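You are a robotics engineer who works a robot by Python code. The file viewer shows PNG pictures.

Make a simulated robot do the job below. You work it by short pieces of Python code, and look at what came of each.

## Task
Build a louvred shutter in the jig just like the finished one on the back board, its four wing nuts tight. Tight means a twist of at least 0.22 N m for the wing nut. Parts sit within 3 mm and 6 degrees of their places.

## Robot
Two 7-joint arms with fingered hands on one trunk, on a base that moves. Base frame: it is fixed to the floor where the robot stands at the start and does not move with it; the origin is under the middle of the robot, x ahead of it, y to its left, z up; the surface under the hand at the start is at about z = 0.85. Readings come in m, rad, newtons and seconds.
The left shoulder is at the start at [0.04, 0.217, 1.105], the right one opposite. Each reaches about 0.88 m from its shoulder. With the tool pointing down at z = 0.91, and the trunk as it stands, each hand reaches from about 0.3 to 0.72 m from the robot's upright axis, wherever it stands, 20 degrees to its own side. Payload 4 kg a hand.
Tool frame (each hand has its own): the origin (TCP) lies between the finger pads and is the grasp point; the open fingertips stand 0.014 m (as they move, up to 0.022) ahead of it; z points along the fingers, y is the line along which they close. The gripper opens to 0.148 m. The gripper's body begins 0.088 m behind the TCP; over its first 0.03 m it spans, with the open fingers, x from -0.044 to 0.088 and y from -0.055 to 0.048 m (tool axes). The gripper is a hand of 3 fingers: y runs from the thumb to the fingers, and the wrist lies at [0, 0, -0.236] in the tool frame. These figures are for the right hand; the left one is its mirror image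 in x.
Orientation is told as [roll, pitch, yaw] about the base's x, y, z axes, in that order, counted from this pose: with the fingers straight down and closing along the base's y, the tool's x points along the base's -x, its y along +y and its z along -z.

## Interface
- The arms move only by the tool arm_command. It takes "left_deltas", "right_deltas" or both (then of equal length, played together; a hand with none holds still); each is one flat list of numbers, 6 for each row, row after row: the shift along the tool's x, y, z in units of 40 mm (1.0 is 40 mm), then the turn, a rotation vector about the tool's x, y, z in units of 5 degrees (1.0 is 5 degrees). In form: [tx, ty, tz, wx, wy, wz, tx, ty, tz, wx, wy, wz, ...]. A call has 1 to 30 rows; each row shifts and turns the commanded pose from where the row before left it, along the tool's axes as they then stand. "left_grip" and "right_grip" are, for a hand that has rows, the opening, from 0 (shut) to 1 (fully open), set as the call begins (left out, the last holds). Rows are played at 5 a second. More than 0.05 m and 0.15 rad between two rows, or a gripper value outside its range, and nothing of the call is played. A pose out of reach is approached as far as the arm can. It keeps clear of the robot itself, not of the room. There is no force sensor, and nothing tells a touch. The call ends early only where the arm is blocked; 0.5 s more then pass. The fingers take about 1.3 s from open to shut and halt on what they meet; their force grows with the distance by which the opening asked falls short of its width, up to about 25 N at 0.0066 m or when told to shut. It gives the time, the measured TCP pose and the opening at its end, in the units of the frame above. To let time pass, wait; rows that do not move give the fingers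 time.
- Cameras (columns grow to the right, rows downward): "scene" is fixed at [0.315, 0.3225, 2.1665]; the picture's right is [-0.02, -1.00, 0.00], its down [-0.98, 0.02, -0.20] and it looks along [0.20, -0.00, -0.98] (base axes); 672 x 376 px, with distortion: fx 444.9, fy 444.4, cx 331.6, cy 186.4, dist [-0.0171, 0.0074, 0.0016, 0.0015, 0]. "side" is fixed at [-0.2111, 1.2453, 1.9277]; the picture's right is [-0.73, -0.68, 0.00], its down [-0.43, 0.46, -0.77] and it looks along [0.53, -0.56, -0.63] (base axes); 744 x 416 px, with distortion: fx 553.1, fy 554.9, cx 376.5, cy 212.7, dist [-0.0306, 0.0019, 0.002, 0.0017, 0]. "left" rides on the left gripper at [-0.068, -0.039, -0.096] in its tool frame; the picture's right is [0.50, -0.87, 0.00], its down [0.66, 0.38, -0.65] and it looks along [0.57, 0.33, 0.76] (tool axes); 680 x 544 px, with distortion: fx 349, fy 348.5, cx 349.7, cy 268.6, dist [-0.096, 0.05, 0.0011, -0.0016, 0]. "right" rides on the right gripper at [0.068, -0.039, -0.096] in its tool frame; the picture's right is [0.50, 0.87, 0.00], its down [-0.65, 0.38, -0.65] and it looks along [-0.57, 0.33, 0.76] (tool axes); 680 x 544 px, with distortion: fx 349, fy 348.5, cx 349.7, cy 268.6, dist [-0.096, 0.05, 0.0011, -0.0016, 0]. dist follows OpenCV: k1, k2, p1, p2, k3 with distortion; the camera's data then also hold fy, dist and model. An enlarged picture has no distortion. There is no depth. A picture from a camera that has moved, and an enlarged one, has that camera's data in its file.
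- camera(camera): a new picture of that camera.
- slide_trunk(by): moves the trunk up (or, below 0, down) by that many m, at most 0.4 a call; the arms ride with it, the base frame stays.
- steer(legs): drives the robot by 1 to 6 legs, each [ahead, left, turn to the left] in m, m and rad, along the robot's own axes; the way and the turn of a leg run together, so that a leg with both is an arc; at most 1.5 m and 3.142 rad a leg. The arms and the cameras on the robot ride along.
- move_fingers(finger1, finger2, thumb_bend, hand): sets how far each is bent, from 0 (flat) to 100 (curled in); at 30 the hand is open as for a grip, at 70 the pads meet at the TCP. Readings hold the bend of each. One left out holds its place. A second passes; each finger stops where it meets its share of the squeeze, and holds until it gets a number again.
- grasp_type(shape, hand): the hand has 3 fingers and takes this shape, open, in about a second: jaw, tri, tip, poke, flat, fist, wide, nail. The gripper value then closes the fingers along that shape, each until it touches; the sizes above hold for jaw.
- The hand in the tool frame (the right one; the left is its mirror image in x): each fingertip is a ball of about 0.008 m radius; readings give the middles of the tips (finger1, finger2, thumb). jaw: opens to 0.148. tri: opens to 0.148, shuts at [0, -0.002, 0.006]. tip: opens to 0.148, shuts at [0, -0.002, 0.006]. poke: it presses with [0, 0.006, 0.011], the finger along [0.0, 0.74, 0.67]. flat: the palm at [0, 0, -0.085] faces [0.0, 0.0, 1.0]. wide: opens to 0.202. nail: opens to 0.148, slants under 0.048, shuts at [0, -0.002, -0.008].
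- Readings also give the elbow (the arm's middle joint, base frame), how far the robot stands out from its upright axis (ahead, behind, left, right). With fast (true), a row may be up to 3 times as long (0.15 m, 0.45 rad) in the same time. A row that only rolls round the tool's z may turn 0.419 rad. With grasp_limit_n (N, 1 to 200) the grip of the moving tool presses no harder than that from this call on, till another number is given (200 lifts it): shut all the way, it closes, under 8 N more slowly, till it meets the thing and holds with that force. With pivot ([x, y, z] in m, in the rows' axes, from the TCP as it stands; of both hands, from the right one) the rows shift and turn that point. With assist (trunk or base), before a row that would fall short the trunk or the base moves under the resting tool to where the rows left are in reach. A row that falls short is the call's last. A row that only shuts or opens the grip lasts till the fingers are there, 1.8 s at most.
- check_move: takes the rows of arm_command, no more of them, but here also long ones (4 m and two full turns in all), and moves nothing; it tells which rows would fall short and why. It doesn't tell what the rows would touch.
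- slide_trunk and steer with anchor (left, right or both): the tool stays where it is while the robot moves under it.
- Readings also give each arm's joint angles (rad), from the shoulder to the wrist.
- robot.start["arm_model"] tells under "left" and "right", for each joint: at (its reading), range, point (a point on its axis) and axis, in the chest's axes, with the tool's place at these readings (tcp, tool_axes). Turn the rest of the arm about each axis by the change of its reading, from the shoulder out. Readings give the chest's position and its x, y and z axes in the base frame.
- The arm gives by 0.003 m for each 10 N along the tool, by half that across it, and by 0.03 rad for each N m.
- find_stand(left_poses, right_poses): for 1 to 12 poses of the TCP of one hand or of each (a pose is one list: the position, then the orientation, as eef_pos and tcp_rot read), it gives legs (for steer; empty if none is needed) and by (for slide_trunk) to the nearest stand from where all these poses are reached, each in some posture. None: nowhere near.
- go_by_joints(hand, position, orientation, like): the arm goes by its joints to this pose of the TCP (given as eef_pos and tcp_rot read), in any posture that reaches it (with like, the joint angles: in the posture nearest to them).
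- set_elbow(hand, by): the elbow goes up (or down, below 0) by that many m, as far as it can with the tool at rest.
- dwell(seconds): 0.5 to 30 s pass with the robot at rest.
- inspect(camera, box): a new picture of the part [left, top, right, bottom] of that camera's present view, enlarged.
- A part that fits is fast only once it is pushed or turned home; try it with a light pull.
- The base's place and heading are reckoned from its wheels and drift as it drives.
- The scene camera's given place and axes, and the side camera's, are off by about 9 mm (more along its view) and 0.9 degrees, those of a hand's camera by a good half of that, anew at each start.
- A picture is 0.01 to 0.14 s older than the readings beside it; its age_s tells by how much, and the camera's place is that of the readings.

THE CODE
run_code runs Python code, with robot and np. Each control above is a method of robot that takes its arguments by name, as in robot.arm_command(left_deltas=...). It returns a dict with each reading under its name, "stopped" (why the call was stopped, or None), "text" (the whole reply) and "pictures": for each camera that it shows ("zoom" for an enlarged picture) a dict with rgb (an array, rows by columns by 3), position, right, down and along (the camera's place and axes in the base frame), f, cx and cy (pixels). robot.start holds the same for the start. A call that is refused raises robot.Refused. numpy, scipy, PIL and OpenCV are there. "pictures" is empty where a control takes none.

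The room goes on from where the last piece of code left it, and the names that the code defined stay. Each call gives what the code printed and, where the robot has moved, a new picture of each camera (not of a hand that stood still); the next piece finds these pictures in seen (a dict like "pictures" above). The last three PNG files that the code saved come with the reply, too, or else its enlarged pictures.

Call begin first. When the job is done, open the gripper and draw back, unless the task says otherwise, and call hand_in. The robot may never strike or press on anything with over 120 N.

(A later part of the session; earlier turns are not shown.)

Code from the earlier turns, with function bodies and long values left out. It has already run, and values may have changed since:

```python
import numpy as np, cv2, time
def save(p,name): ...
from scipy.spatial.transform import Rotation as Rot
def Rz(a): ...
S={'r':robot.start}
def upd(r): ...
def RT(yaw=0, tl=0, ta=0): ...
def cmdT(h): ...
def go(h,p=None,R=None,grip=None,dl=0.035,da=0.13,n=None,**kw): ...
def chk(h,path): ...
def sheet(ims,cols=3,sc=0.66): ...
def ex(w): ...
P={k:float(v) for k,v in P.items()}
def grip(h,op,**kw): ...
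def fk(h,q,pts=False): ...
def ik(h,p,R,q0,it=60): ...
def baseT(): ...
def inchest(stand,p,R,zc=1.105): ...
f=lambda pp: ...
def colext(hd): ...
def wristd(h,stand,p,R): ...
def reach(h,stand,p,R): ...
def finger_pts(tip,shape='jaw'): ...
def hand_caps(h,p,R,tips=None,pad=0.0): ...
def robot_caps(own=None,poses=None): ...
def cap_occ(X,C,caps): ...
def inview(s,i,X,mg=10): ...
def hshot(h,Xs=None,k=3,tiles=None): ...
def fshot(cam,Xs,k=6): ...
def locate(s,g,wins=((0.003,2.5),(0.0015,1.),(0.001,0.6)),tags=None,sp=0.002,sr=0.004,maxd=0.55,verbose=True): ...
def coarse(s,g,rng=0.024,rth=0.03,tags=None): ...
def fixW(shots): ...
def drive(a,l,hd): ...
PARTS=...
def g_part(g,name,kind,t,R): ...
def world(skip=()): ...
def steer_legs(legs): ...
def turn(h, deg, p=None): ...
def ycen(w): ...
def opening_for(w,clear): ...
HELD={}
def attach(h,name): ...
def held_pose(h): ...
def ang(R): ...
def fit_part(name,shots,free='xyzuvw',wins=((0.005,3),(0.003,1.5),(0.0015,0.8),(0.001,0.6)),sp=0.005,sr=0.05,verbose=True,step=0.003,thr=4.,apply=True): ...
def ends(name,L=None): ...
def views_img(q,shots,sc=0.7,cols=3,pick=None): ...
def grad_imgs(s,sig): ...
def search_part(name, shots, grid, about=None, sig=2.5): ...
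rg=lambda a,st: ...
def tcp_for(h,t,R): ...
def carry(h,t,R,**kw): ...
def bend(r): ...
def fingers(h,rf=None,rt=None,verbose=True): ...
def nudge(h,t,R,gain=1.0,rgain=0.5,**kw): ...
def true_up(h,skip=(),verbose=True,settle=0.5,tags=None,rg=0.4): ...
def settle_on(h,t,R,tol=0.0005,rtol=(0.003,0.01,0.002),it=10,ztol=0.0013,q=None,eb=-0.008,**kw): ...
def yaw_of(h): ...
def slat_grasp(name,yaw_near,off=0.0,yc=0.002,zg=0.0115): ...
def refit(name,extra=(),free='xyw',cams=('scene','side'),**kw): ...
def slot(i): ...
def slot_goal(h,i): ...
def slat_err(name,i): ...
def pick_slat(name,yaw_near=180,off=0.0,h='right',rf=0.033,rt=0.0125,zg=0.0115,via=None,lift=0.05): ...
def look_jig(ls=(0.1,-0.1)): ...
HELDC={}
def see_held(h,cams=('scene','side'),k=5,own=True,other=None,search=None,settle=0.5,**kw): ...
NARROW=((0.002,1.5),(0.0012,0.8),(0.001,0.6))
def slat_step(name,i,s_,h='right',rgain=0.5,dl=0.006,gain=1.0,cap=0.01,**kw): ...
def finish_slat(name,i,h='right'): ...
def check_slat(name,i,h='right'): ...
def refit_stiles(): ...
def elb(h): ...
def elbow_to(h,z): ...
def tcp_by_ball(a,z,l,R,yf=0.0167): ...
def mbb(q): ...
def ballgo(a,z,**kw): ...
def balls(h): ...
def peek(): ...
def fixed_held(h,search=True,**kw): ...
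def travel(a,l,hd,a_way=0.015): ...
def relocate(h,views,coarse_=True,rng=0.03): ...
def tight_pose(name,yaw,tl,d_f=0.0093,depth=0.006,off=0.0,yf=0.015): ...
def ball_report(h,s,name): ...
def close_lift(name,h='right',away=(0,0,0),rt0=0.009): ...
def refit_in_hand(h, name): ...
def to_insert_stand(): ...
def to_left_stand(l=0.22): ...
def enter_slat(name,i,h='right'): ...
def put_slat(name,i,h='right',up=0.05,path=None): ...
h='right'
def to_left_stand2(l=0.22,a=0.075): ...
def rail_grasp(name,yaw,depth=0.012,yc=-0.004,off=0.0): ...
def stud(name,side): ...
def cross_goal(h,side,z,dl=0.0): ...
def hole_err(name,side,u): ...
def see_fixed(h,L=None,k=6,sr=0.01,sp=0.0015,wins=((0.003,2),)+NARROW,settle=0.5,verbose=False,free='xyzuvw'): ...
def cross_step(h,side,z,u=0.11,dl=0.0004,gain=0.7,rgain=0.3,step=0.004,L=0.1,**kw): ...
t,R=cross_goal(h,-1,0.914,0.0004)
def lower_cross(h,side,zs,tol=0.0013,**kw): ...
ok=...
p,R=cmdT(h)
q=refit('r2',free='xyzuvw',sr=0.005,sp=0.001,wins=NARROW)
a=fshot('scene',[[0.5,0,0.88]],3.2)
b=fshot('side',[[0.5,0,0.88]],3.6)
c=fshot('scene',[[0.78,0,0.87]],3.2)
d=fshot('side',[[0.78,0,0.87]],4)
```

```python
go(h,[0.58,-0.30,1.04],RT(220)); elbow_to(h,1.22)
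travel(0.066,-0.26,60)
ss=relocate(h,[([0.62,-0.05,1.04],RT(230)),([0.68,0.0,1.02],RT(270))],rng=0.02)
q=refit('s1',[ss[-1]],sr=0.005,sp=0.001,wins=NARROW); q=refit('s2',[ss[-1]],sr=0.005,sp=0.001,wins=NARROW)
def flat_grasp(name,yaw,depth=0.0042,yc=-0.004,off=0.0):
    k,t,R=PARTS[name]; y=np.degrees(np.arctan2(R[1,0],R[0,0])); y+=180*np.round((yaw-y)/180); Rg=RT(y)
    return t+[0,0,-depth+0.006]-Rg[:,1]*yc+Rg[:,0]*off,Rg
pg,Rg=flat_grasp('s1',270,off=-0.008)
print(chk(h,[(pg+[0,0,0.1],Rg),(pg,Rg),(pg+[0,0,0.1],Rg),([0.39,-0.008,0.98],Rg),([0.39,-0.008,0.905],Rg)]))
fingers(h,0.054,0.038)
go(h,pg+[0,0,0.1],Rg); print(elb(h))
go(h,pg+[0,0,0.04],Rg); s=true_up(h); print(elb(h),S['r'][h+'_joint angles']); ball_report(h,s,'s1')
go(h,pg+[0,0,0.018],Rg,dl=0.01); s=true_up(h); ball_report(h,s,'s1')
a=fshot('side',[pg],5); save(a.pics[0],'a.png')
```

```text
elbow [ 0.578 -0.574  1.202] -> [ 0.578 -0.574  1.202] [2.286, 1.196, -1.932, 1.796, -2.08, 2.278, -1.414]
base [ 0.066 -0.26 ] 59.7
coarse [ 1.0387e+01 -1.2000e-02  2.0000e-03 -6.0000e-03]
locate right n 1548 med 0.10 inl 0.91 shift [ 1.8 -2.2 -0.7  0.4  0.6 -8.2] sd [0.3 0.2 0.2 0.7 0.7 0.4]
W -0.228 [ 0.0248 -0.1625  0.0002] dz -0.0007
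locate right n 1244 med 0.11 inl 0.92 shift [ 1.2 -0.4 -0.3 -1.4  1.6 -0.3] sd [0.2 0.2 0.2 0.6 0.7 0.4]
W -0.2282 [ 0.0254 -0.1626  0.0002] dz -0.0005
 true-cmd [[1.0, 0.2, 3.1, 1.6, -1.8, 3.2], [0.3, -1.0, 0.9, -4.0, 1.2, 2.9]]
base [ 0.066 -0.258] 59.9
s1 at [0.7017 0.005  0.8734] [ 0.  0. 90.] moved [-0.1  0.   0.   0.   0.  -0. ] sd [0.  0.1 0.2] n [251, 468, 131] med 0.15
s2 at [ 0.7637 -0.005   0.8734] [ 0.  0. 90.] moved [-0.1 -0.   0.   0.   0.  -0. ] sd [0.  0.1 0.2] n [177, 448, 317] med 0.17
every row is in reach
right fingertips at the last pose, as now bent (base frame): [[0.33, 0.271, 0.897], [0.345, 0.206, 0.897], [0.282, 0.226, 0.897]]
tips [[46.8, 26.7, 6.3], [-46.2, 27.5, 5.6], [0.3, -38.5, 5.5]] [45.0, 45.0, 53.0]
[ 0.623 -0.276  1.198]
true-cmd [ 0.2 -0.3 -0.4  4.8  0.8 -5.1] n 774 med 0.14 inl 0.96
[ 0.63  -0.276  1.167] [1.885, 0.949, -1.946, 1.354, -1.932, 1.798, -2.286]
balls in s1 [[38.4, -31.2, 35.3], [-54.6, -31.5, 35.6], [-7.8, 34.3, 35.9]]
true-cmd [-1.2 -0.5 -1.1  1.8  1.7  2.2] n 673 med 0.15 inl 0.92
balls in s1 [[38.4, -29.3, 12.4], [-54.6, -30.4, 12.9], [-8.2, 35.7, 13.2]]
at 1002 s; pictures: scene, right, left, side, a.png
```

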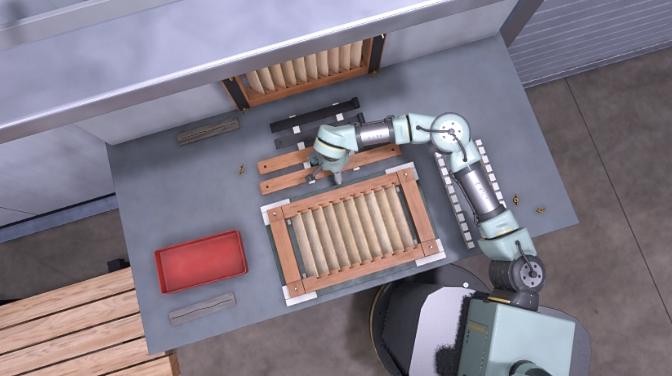

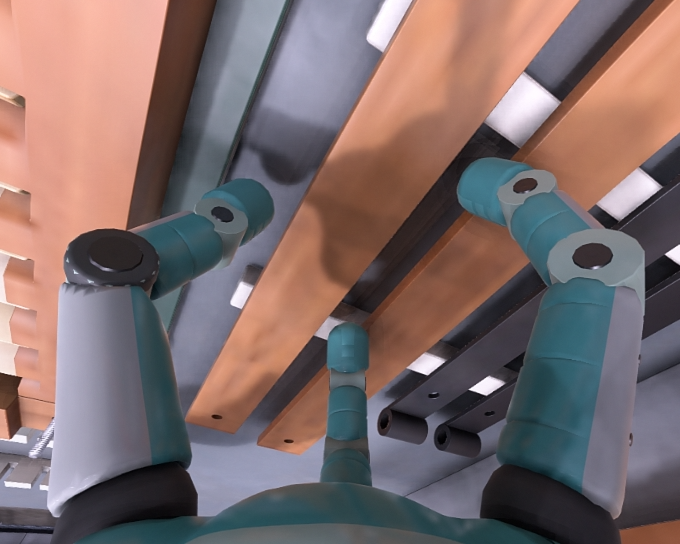

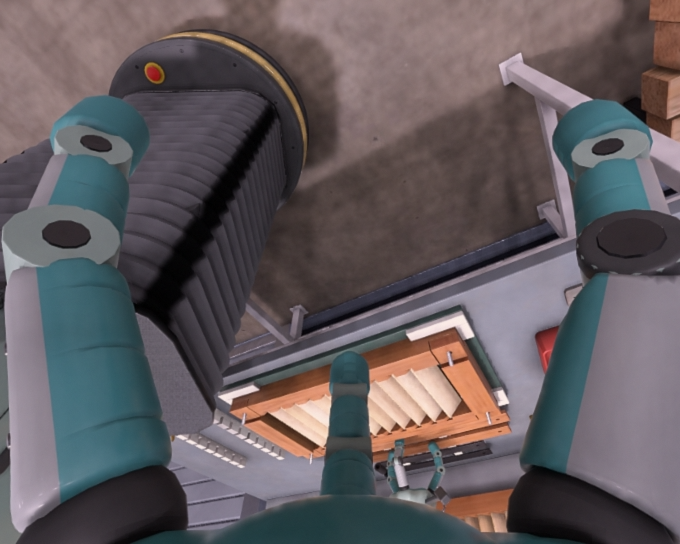

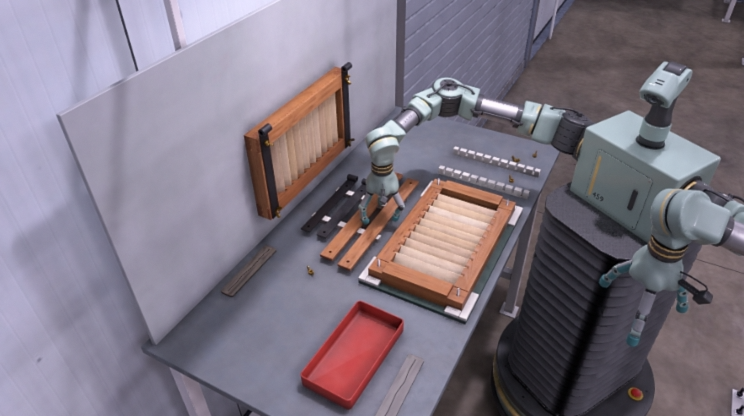

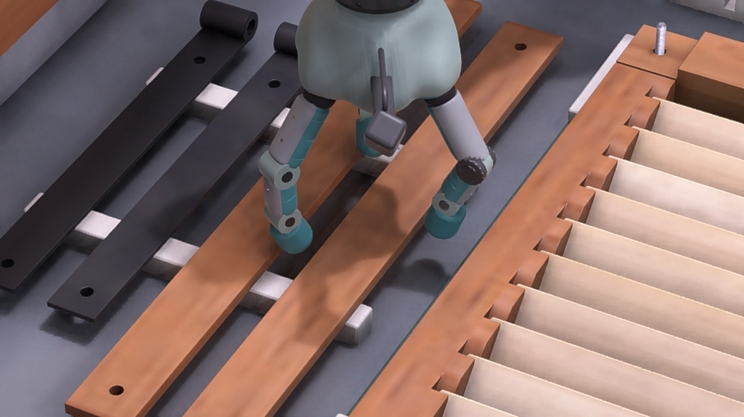

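```python
pg,Rg=flat_grasp('s1',270,off=-0.005)
go(h,pg+[0,0,0.007],Rg,dl=0.005); s=true_up(h); ball_report(h,s,'s1')
go(h,pg,Rg,dl=0.004); s=true_up(h); ball_report(h,s,'s1')
go(h,pg,Rg,dl=0.004)
fingers(h,0.036,0.037); fingers(h,None,0.026); upd(robot.dwell(seconds=0.7))
attach(h,'s1'); HELDC[h]=None
p,R=cmdT(h); go(h,p+[0,0,0.008],dl=0.003); go(h,p+[0,0,0.02],dl=0.008)
q=see_held(h,sr=0.03,sp=0.002,search=dict(x=rg(0.004,0.001),z=rg(0.002,0.001),w=rg(0.02,0.005),u=rg(0.01,0.005)))
print(np.round(HELD[h][1]*1000,1),ang(HELD[h][2]), S['r']['right_fingertips'])
q=see_held(h,sr=0.03,sp=0.002,settle=3); print(np.round(HELD[h][1]*1000,1),ang(HELD[h][2]), S['r']['right_fingertips'])
save(views_img(q,q['shots'],0.8,2,[0,1,2,3,8]),'b.png')
```

```text
true-cmd [0.  0.9 1.3 1.7 1.9 2.4] n 638 med 0.16 inl 0.93
balls in s1 [[42.7, -30.6, 3.8], [-50.3, -31.6, 4.4], [-3.9, 34.5, 4.7]]
true-cmd [-0.6 -0.7 -1.3  1.1  2.1  1.9] n 550 med 0.17 inl 0.92
balls in s1 [[41.2, -30.0, -5.9], [-51.8, -31.0, -5.3], [-5.4, 35.1, -5.0]]
tips [[32.6, 19.2, 6.3], [-33.9, 18.2, 5.9], [-0.1, -38.2, 6.0]] [54.0, 54.0, 54.0]
tips [[33.4, 21.6, 5.3], [-32.9, 21.2, 6.5], [0.5, -29.0, 6.5]] [53.0, 53.0, 59.0]
search 19.4 [ 0.  0.  2.  5.  0. -5.]
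s1 at [0.7024 0.0049 0.895 ] [-1.02 -0.24 89.76] moved [  0.7  -0.1  -0.4  -1.  -17.8   0.7] sd [0.1 0.1 0.1 0.4 2.9 0.3] n [169, 361, 106] med 0.10
[ 4.9 -3.3  0.2] [178.98   0.24   0.24] [[0.0334, 0.0216, 0.0053], [-0.0329, 0.0212, 0.0065], [0.0005, -0.029, 0.0065]]
s1 at [0.7024 0.0049 0.895 ] [-1.04 -0.24 89.77] moved [-0.  -0.   0.   0.1 -0.3  0.1] sd [0.1 0.1 0.1 0.4 2.9 0.3] n [160, 361, 106] med 0.10
[ 4.9 -3.3  0.2] [178.96   0.24   0.24] [[0.0334, 0.0216, 0.0053], [-0.0329, 0.0212, 0.0065], [0.0005, -0.029, 0.0065]]
at 1014 s; pictures: scene, right, side, b.png
```

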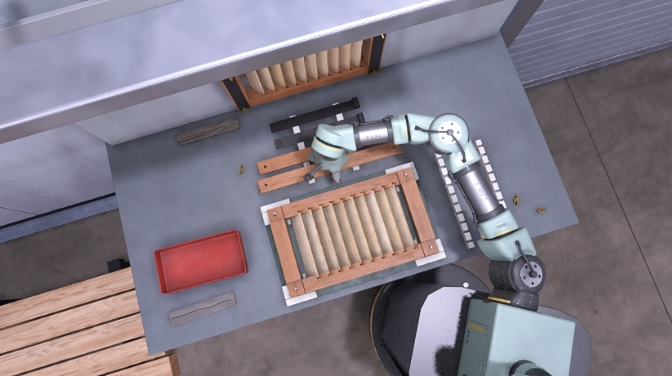

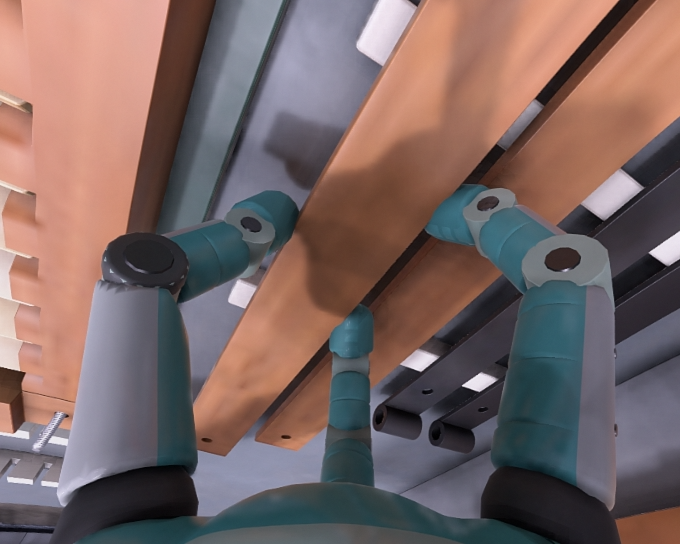

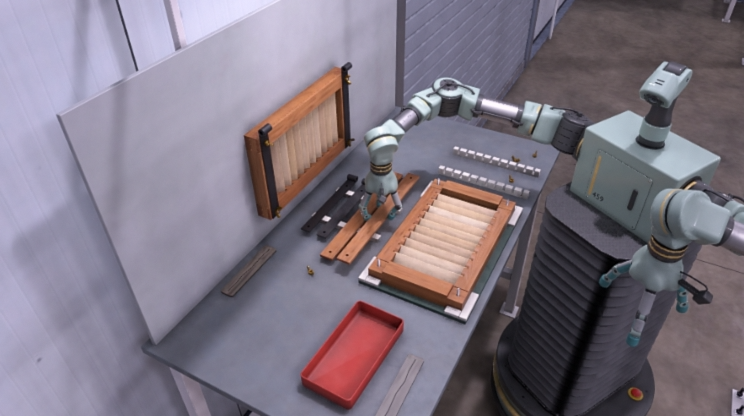

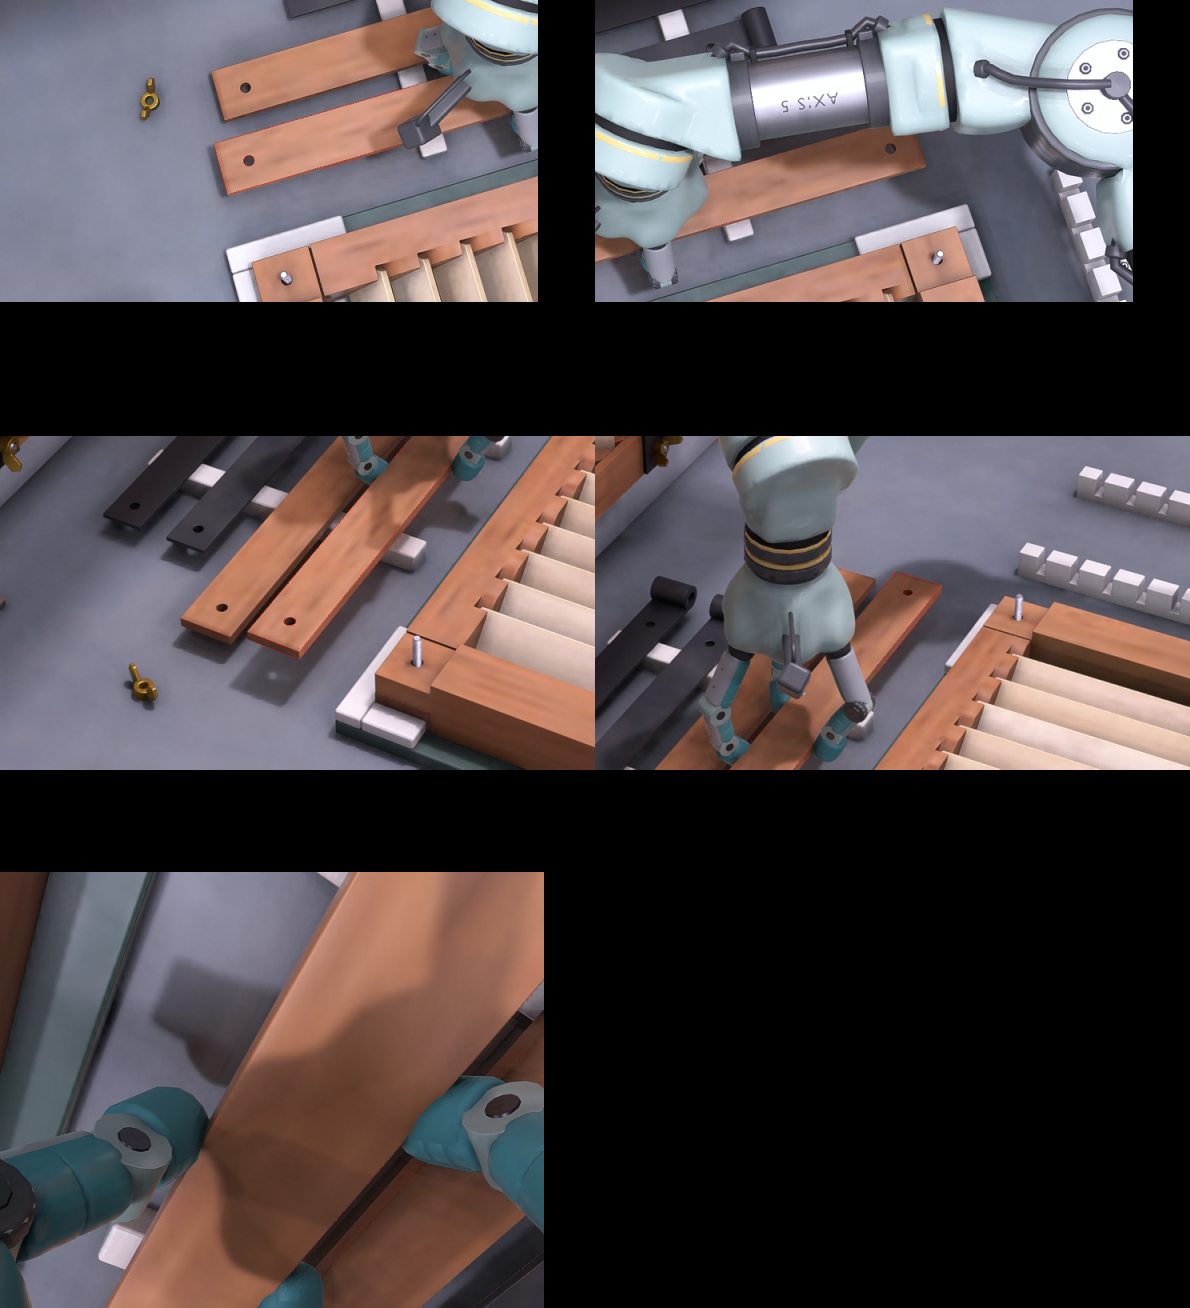

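```python
def long_goal(h,st,z,da=0.0):
    k,t,R=PARTS[st]; Rg=R if (PARTS[HELD[h][0]][2][:,0]@R[:,0])>0 else R@Rz(np.pi)
    return np.array([t[0]+da,t[1],z]),Rg
def long_err(name,st):
    k,t,R=PARTS[name]; hs=sorted([t+R[:,0]*P['Su'],t-R[:,0]*P['Su']],key=lambda x:-x[1])
    return [np.round(np.r_[(x-stud(st,sd))[:2]*1000,x[2]*1000],1).tolist() for x,sd in zip(hs,(1,-1))]
def long_step(h,st,z,da=0.0,gain=0.7,rgain=0.5,step=0.004,**kw):
    name=HELD[h][0]; t,R=long_goal(h,st,z,da); k,t0,R0_=PARTS[name]; w=Rot.from_matrix(R@R0_.T).as_rotvec()
    tt=t0+gain*(t-t0); tt[2]=z; carry(h,tt,ex(rgain*w)@R0_,dl=step)
    q=see_held(h,sr=0.008,sp=0.0015,verbose=False,**kw)
    print('z %.4f'%z,'holes',long_err(name,st),'ang',np.round(ang(PARTS[name][2]),2).tolist(),'med %.2f'%q['_med'],[0 if M is None else len(M['e']) for M in q['_Ms']],'inhand',np.round(HELD[h][1]*1000,1)); return q
p,R=cmdT(h); go(h,p+[0,0,0.09],dl=0.02)
t,R=long_goal(h,'A',0.98,-0.0006); carry(h,t,R,dl=0.025); print(elb(h),S['r'][h+'_joint angles'])
t,R=long_goal(h,'A',0.942,-0.0006); carry(h,t,R,dl=0.015)
q=see_held(h,sr=0.01,sp=0.002); print(long_err('s1','A'),elb(h))
q=long_step(h,'A',0.936,-0.0006)
save(views_img(q,q['shots'],0.8,2,[0,1,2,3]),'b.png')
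```

```text
[ 0.596 -0.193  1.209] [1.939, 0.698, -1.639, 2.14, -1.833, 1.888, -1.267]
s1 at [0.3906 0.0031 0.9417] [-7.70e-01  7.00e-02  8.96e+01] moved [ -0.7   0.9   0.7   0.8 -10.1  -0.4] sd [0.1 0.1 0.1 0.5 6.9 0.3] n [133, 107, 105] med 0.44
[[1.6, 2.3, 941.4], [-1.3, 2.3, 941.9]] [ 0.602 -0.194  1.187]
z 0.9360 holes [[1.4, 0.7, 935.4], [-1.2, 0.7, 935.2]] ang [-0.64, -0.02, 89.64] med 0.49 [133, 108, 105] inhand [ 7.1 -2.   1.2]
at 1022 s; pictures: scene, right, side, b.png
```

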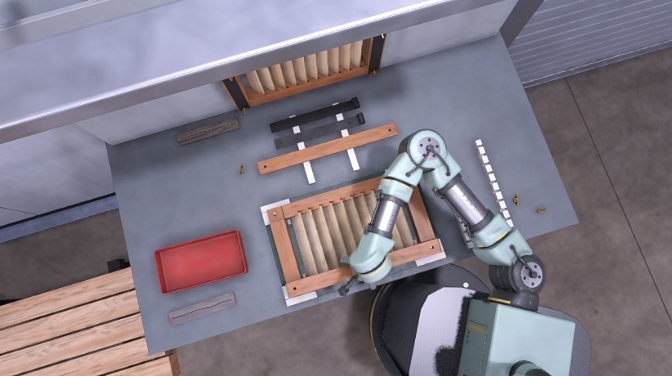

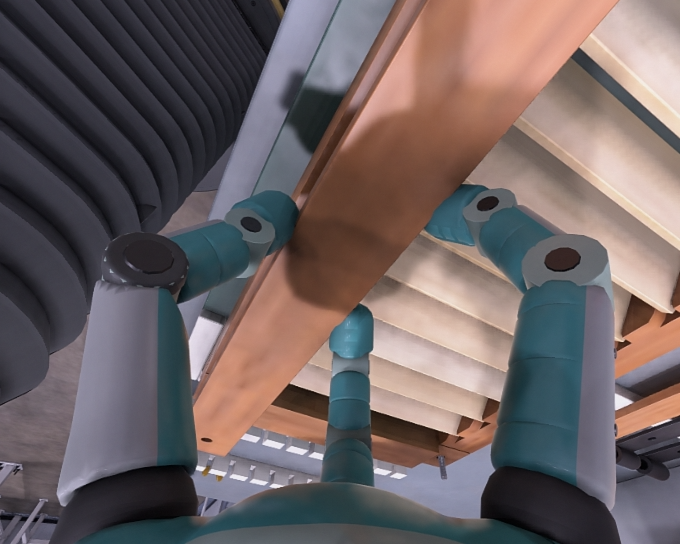

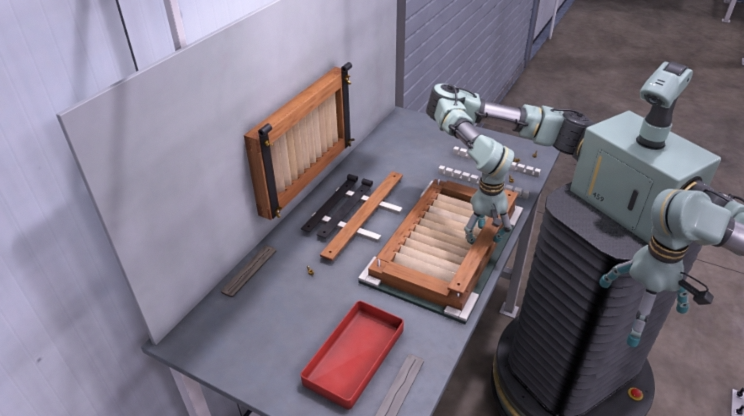

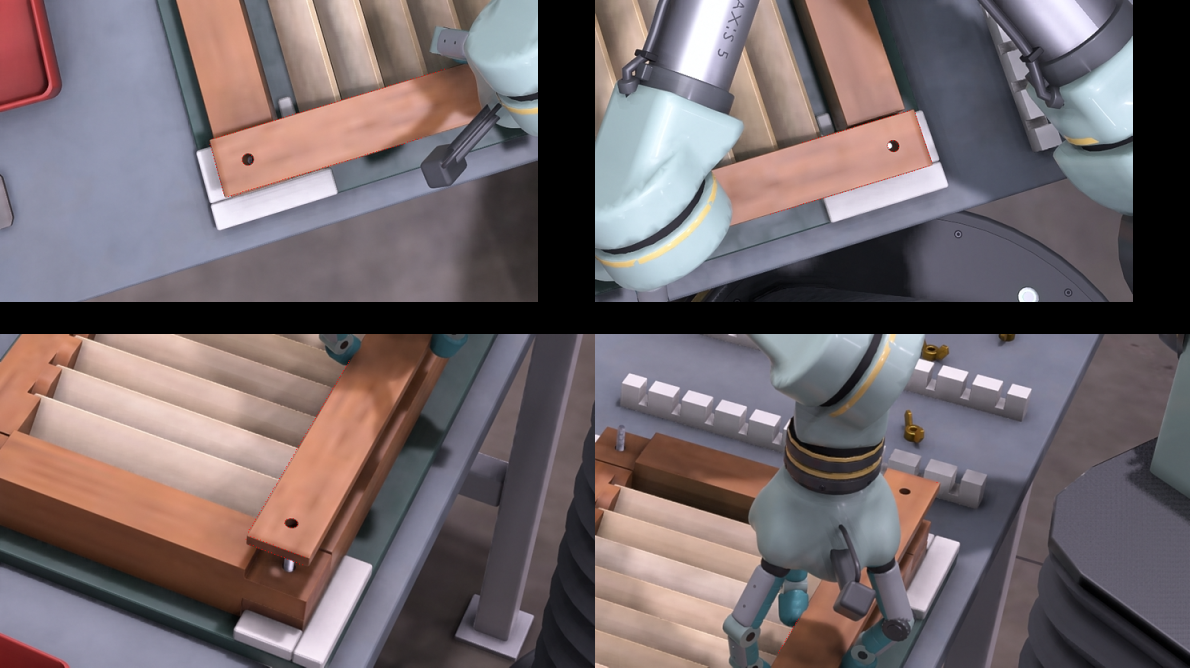

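```python
sh=[fshot(c,ends('s1',0.19),6) for c in('scene','side')]
q2=fit_part('s1',sh,sr=0.01,sp=0.0015,wins=((0.002,1.5),)+NARROW,apply=True); print(long_err('s1','A'))
print([ (np.round(np.median(np.abs(M['e'])),2)) for M in q2['_Ms']], q['own'].q)
save(views_img(q2,sh,1,2),'b.png')
save(views_img(q,q['shots'],0.7,3,[4,5,6,7,8]),'c.png')
```

```text
s1 at [0.3905 0.0012 0.9349] [2.200e-01 2.000e-02 8.963e+01] moved [-0.2 -0.2 -0.4 -0.7 15.  -0.1] sd [0.  0.1 0.3 1.3 7.7 0.2] n [215, 90] med 0.29
[[1.3, 0.4, 934.8], [-1.3, 0.4, 935.0]]
[np.float64(3.0), np.float64(1.0)] (639, np.float64(0.14221060054301823), np.float64(0.8857589984350548))
at 1022 s; pictures: b.png, c.png
```

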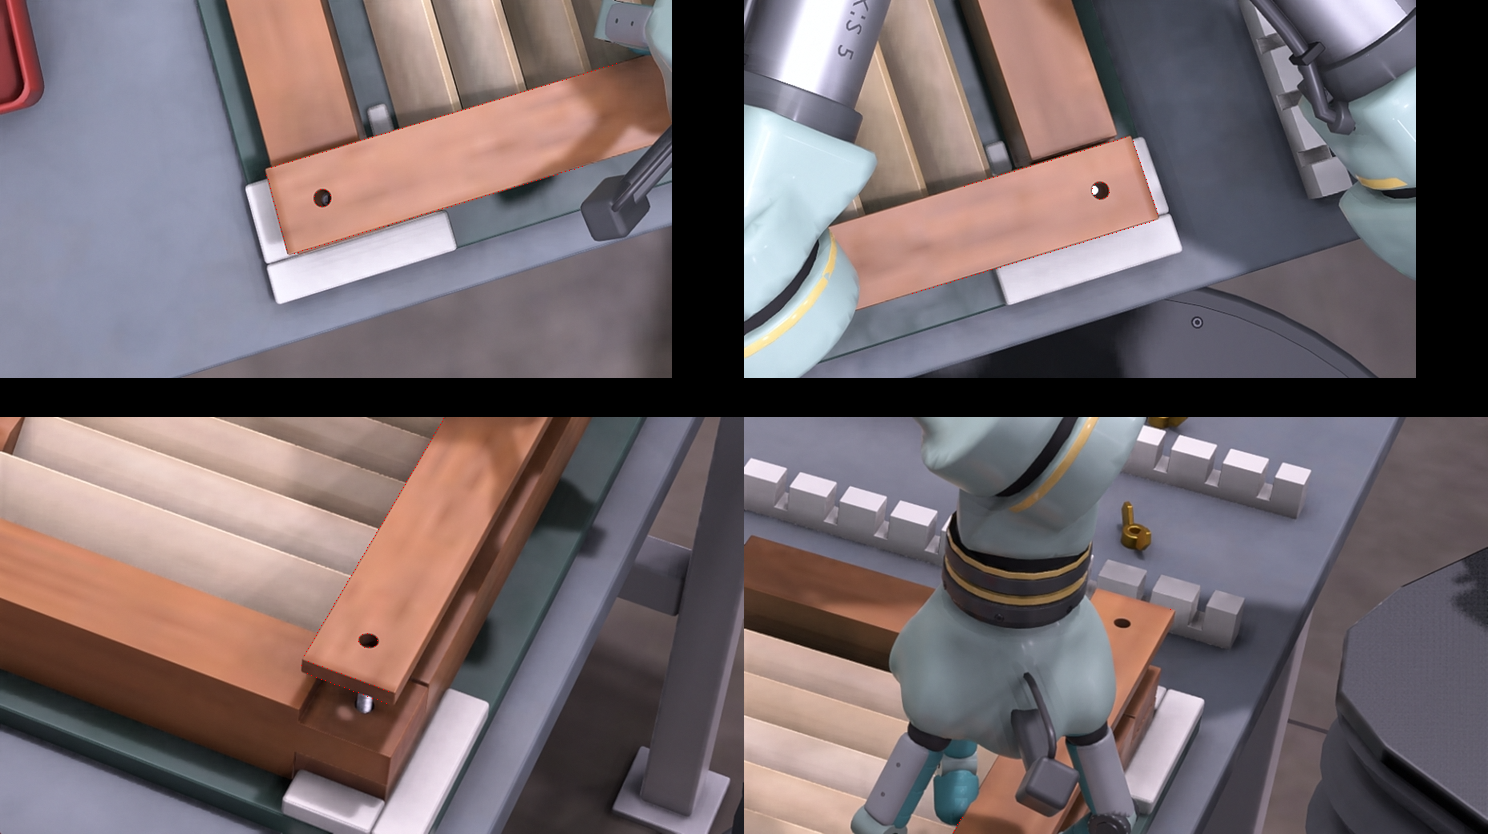

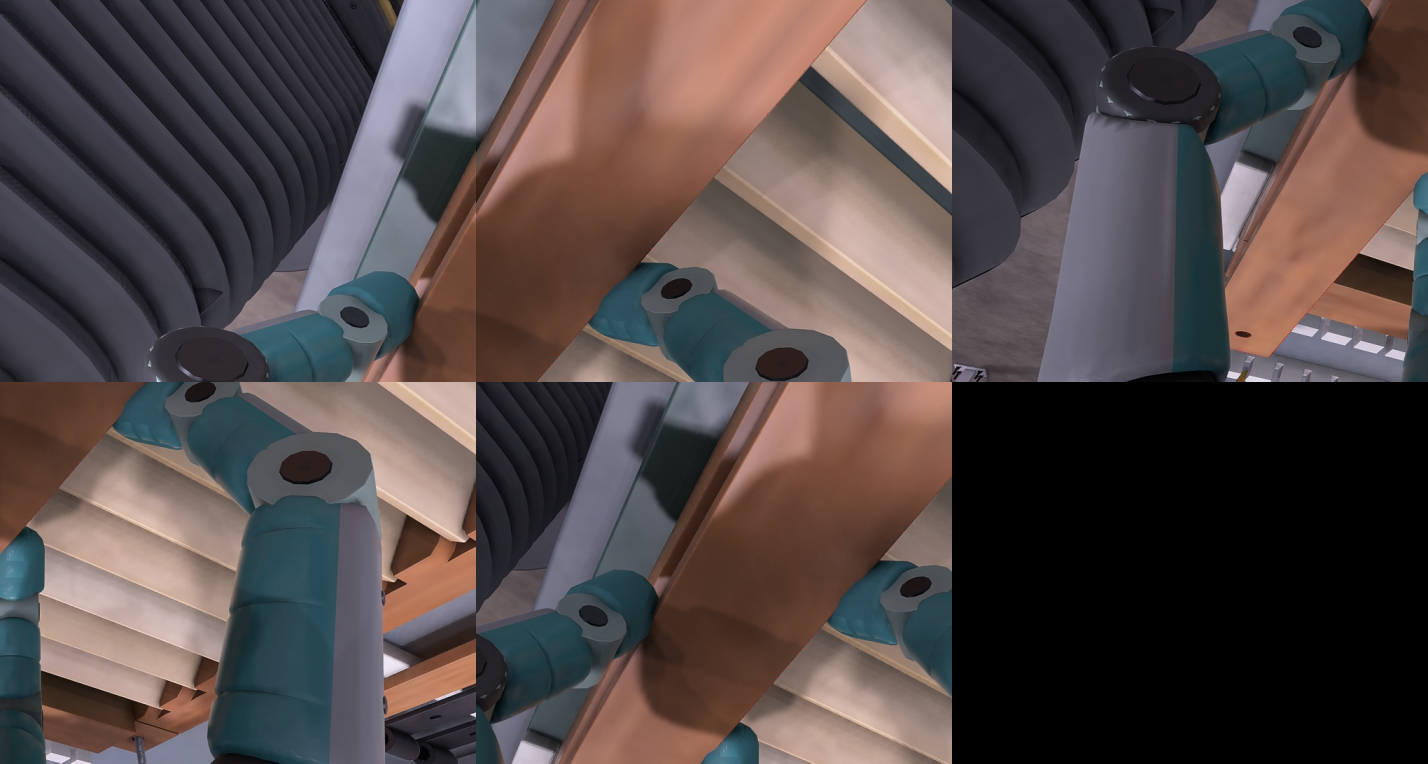

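```python
attach(h,'s1'); HELDC[h]=None
def long_step(h,st,z,da=0.0,gain=0.7,rgain=0.5,step=0.004,**kw):
    name=HELD[h][0]; t,R=long_goal(h,st,z,da); k,t0,R0_=PARTS[name]; w=Rot.from_matrix(R@R0_.T).as_rotvec(); w[1]*=0.3
    tt=t0+gain*(t-t0); tt[2]=z; carry(h,tt,ex(rgain*w)@R0_,dl=step)
    q=see_fixed(h,0.19,sr=0.008,**kw)
    print('z %.4f'%z,'holes',long_err(name,st),'ang',np.round(ang(PARTS[name][2]),2).tolist(),'med %.2f'%q['_med'],[0 if M is None else len(M['e']) for M in q['_Ms']],'inhand',np.round(HELD[h][1]*1000,1)); return q
def long_align(h,st,z,da,it=10,tol=0.65):
    for i in range(it):
        q=long_step(h,st,z,da,rgain=0.45); he=np.array(long_err(HELD[h][0],st))
        if np.abs(he[:,0]-da*1000).max()<tol and np.abs(he[:,1]).max()<0.8: return q,True
    return q,False
q,ok=long_align(h,'A',0.934,-0.0005); print(ok)
```

```text
z 0.9340 holes [[-1.9, -0.1, 934.2], [-1.0, -0.1, 934.8]] ang [0.61, 0.09, 90.15] med 0.32 [215, 88] inhand [ 6.6 -3.2  1.1]
z 0.9340 holes [[-1.1, -0.3, 933.7], [0.2, -0.3, 933.7]] ang [0.93, 0.01, 90.2] med 0.34 [214, 89] inhand [ 6.4 -2.9  1.4]
z 0.9340 holes [[-1.2, 0.1, 934.5], [-0.2, 0.1, 935.2]] ang [1.11, 0.09, 90.16] med 0.19 [129, 91] inhand [ 6.6 -3.1  0.6]
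z 0.9340 holes [[0.5, 0.5, 932.9], [-1.9, 0.5, 934.8]] ang [1.12, 0.28, 89.66] med 0.26 [215, 90] inhand [ 7.1 -3.2  0.7]
z 0.9340 holes [[-0.7, -0.2, 934.2], [0.4, -0.2, 933.8]] ang [1.12, -0.05, 90.18] med 0.25 [130, 90] inhand [ 6.7 -2.9  0.7]
z 0.9340 holes [[-0.9, -0.3, 934.1], [0.6, -0.3, 933.3]] ang [1.13, -0.11, 90.23] med 0.35 [213, 90] inhand [ 6.5 -2.6  1. ]
z 0.9340 holes [[-0.0, 0.2, 934.4], [-2.5, 0.2, 934.1]] ang [1.08, -0.04, 89.66] med 0.26 [214, 90] inhand [ 6.7 -3.4  0.8]
z 0.9340 holes [[-0.9, 0.1, 933.2], [0.6, 0.1, 934.3]] ang [1.07, 0.16, 90.23] med 0.35 [214, 91] inhand [ 6.7 -2.9  1. ]
z 0.9340 holes [[-1.1, 0.1, 933.2], [0.5, 0.1, 934.4]] ang [1.07, 0.17, 90.24] med 0.33 [212, 89] inhand [ 6.9 -2.7  1.2]
z 0.9340 holes [[0.5, -0.1, 934.7], [-1.9, -0.1, 933.4]] ang [1.0, -0.18, 89.66] med 0.27 [213, 90] inhand [ 6.7 -3.   1.2]
False
at 1032 s; pictures: scene, side, 3806_zoom.png, 3807_zoom.png, 3808_zoom.png
```

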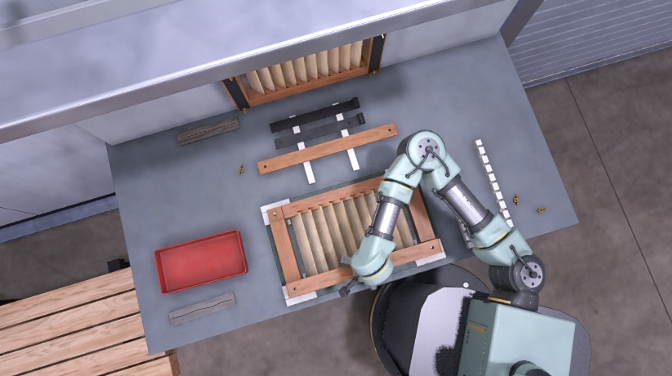

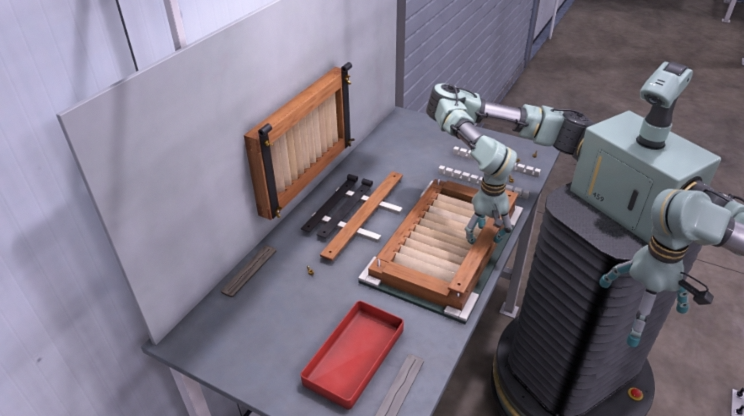

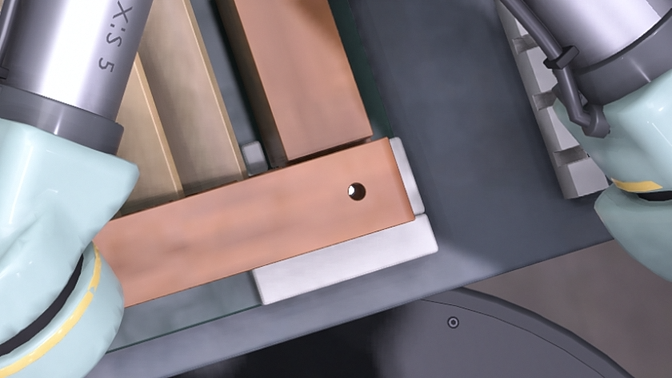

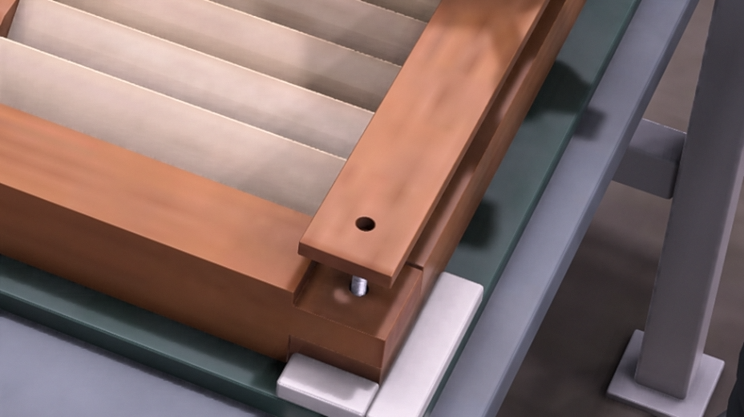

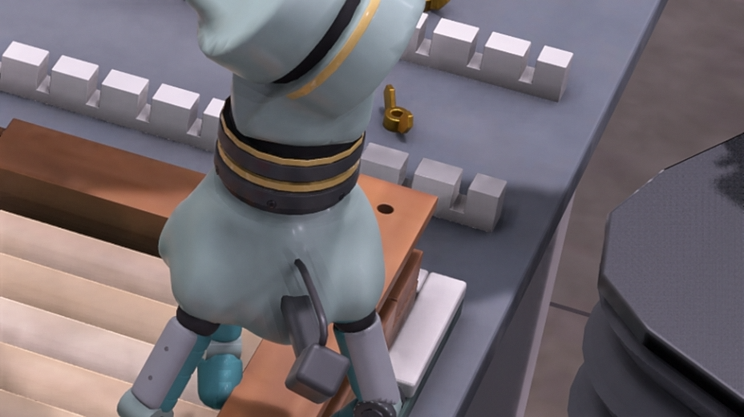

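```python
def long_align(h,st,z,da,it=10,tol=0.85,sgn=-1):
    for i in range(it):
        he=np.array(long_err(HELD[h][0],st)); dy=abs(he[0,0]-he[1,0])/2
        q=long_step(h,st,z,da,rgain=0.45 if dy>tol-0.1 else 0.0); he=np.array(long_err(HELD[h][0],st))
        if np.abs(he[:,0]-da*1000).max()<tol+0.15 and np.abs(he[:,0]).max()<1.25 and np.abs(he[:,1]).max()<0.7: return q,True
    return q,False
q,ok=long_align(h,'A',0.934,-0.0002); print(ok)
if ok:
    q=long_step(h,'A',0.925,-0.0002,gain=0.2,rgain=0,step=0.003)
    he=np.array(long_err('s1','A'))
    if np.abs(he[:,2]-925).max()<1.6: q=long_step(h,'A',0.916,-0.0004,gain=0.5,rgain=0,step=0.003)
    save(views_img(q,q['shots'],1,2),'b.png')
```

```text
z 0.9340 holes [[0.5, -0.1, 934.7], [-1.9, -0.1, 933.3]] ang [0.94, -0.2, 89.67] med 0.28 [213, 92] inhand [ 6.7 -3.4  1.2]
z 0.9340 holes [[-0.4, -0.1, 933.7], [1.0, -0.1, 933.8]] ang [0.82, 0.02, 90.22] med 0.38 [212, 92] inhand [ 6.5 -2.8  1.5]
z 0.9340 holes [[-0.6, 0.1, 934.4], [0.9, 0.1, 934.3]] ang [0.79, -0.0, 90.23] med 0.38 [212, 91] inhand [ 6.7 -2.5  1.1]
z 0.9340 holes [[-0.7, 0.4, 933.9], [0.8, 0.4, 933.9]] ang [0.79, -0.0, 90.23] med 0.39 [212, 90] inhand [ 7.  -2.4  1.2]
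z 0.9340 holes [[-0.8, 0.4, 934.0], [0.8, 0.4, 933.9]] ang [0.8, -0.0, 90.24] med 0.38 [212, 90] inhand [ 7.3 -2.2  1.2]
z 0.9340 holes [[-1.7, 0.2, 933.9], [-0.3, 0.2, 933.8]] ang [0.81, -0.01, 90.22] med 0.34 [213, 88] inhand [ 7.4 -3.1  1.4]
z 0.9340 holes [[-1.2, -0.7, 934.7], [0.4, -0.7, 934.6]] ang [0.87, -0.01, 90.25] med 0.34 [212, 89] inhand [ 6.7 -3.   0.7]
z 0.9340 holes [[-1.3, -0.3, 934.0], [0.2, -0.3, 933.9]] ang [0.85, -0.01, 90.24] med 0.35 [212, 89] inhand [ 6.6 -3.3  0.8]
z 0.9340 holes [[-0.5, -0.3, 933.7], [1.0, -0.3, 933.9]] ang [0.84, 0.03, 90.23] med 0.38 [211, 90] inhand [ 6.4 -2.8  1. ]
z 0.9340 holes [[-0.5, -0.3, 933.7], [1.0, -0.3, 933.9]] ang [0.85, 0.02, 90.23] med 0.38 [211, 90] inhand [ 6.2 -2.5  1.2]
False
at 1041 s; pictures: scene, side, 3867_zoom.png, 3868_zoom.png, 3869_zoom.png
```

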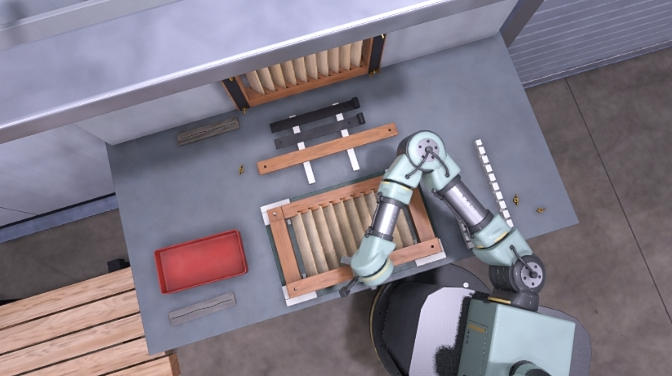

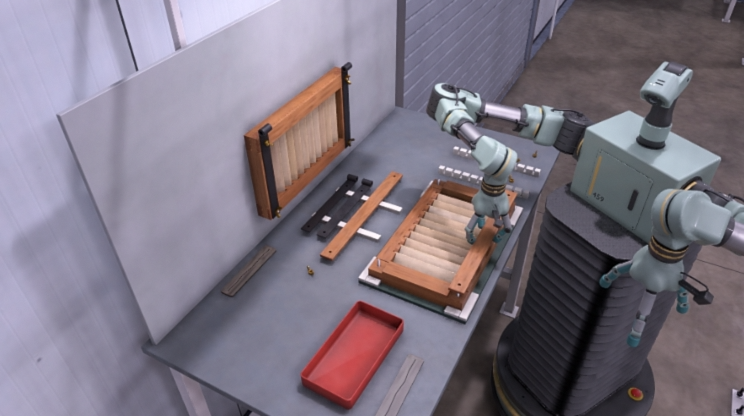

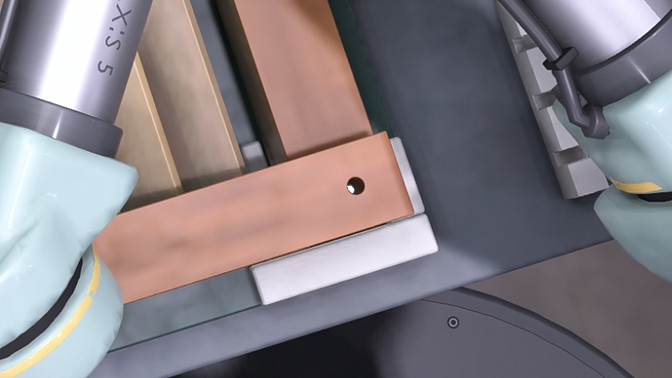

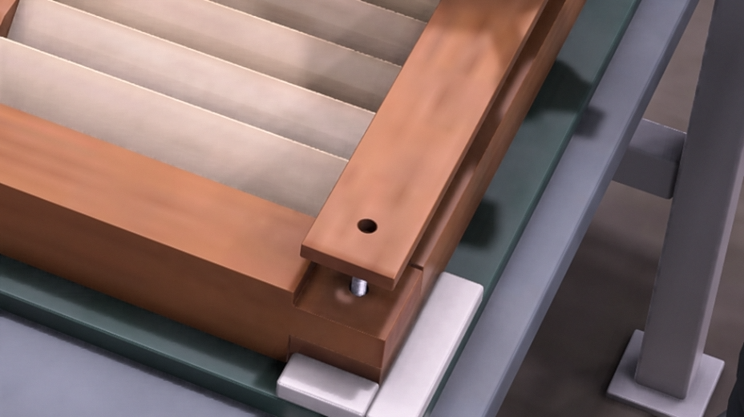

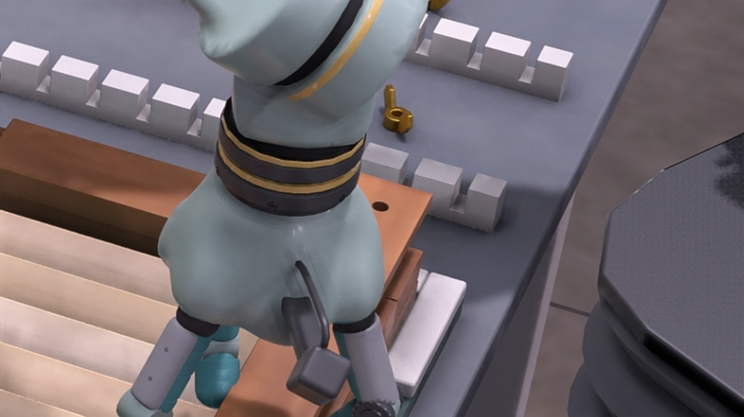

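```python
q=long_step(h,'A',0.9305,-0.0002,gain=0.4,rgain=0,step=0.003)
he=np.array(long_err('s1','A'))
if np.abs(he[:,:2]).max()<1.35:
    q=long_step(h,'A',0.926,-0.0001,gain=0.2,rgain=0,step=0.003); he=np.array(long_err('s1','A'))
    if np.abs(he[:,2]-926).max()<1.5: q=long_step(h,'A',0.918,-0.0004,gain=0.5,rgain=0,step=0.003)
save(views_img(q,q['shots'],1,2),'b.png')
```

```text
z 0.9305 holes [[-1.6, 0.2, 930.0], [-0.0, 0.2, 929.9]] ang [0.95, -0.02, 90.24] med 0.35 [212, 90] inhand [ 6.6 -3.4  1.8]
at 1042 s; pictures: scene, right, side, b.png
```

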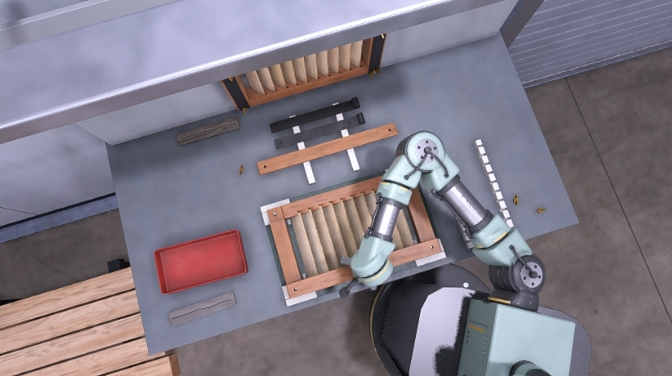

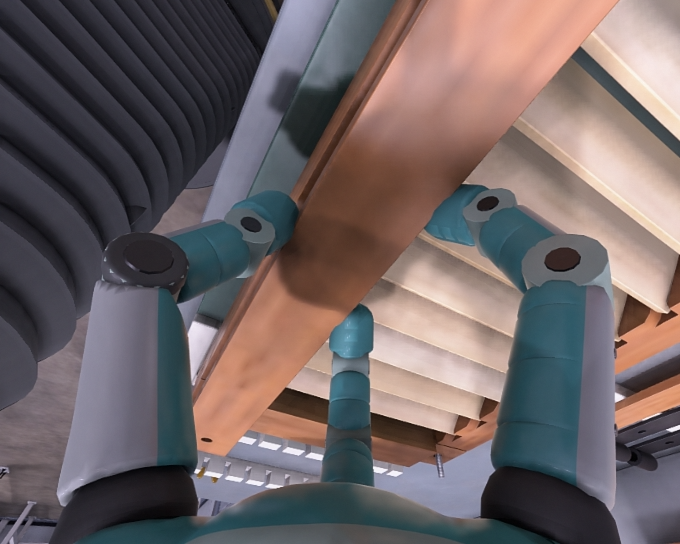

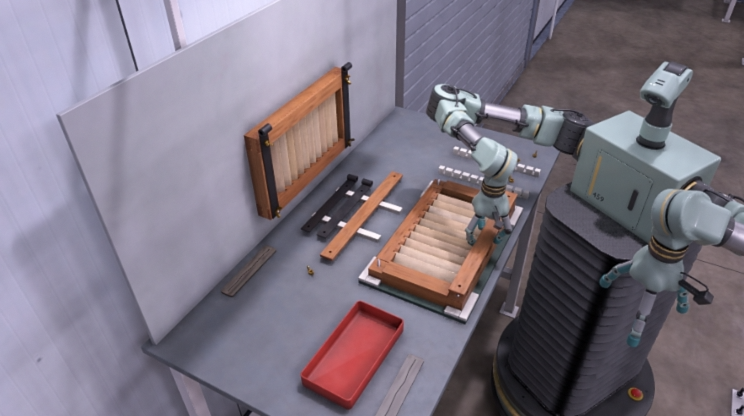

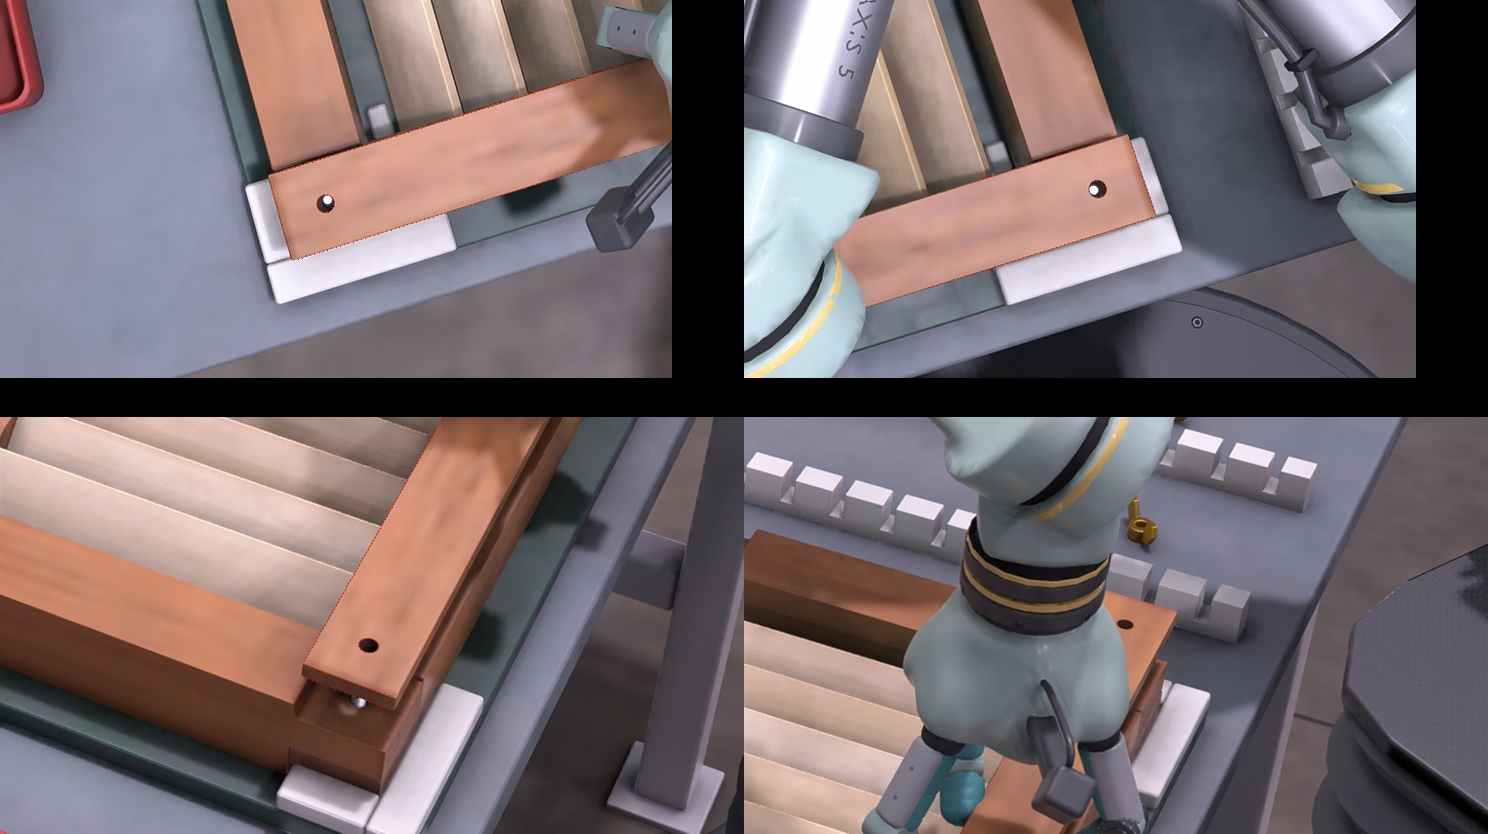

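```python
q=long_step(h,'A',0.9295,0.0,gain=0.8,rgain=0,step=0.003)
q=long_step(h,'A',0.925,-0.0001,gain=0.3,rgain=0,step=0.002); he=np.array(long_err('s1','A'))
if np.abs(he[:,2]-925).max()<1.5:
    q=long_step(h,'A',0.918,-0.0004,gain=0.5,rgain=0,step=0.003)
save(views_img(q,q['shots'],1,2),'b.png')
```

```text
z 0.9295 holes [[-0.8, 0.4, 929.9], [0.7, 0.4, 930.2]] ang [0.94, 0.04, 90.24] med 0.37 [213, 92] inhand [ 6.9 -3.2  1.3]
z 0.9250 holes [[-1.3, -0.2, 924.9], [0.4, -0.2, 925.0]] ang [1.01, 0.01, 90.26] med 0.32 [212, 90] inhand [ 6.5 -3.6  1.3]
z 0.9180 holes [[-1.3, 0.7, 918.3], [0.2, 0.7, 918.3]] ang [1.01, -0.0, 90.22] med 0.35 [213, 90] inhand [ 7.3 -3.8  1. ]
at 1046 s; pictures: scene, right, side, b.png
```

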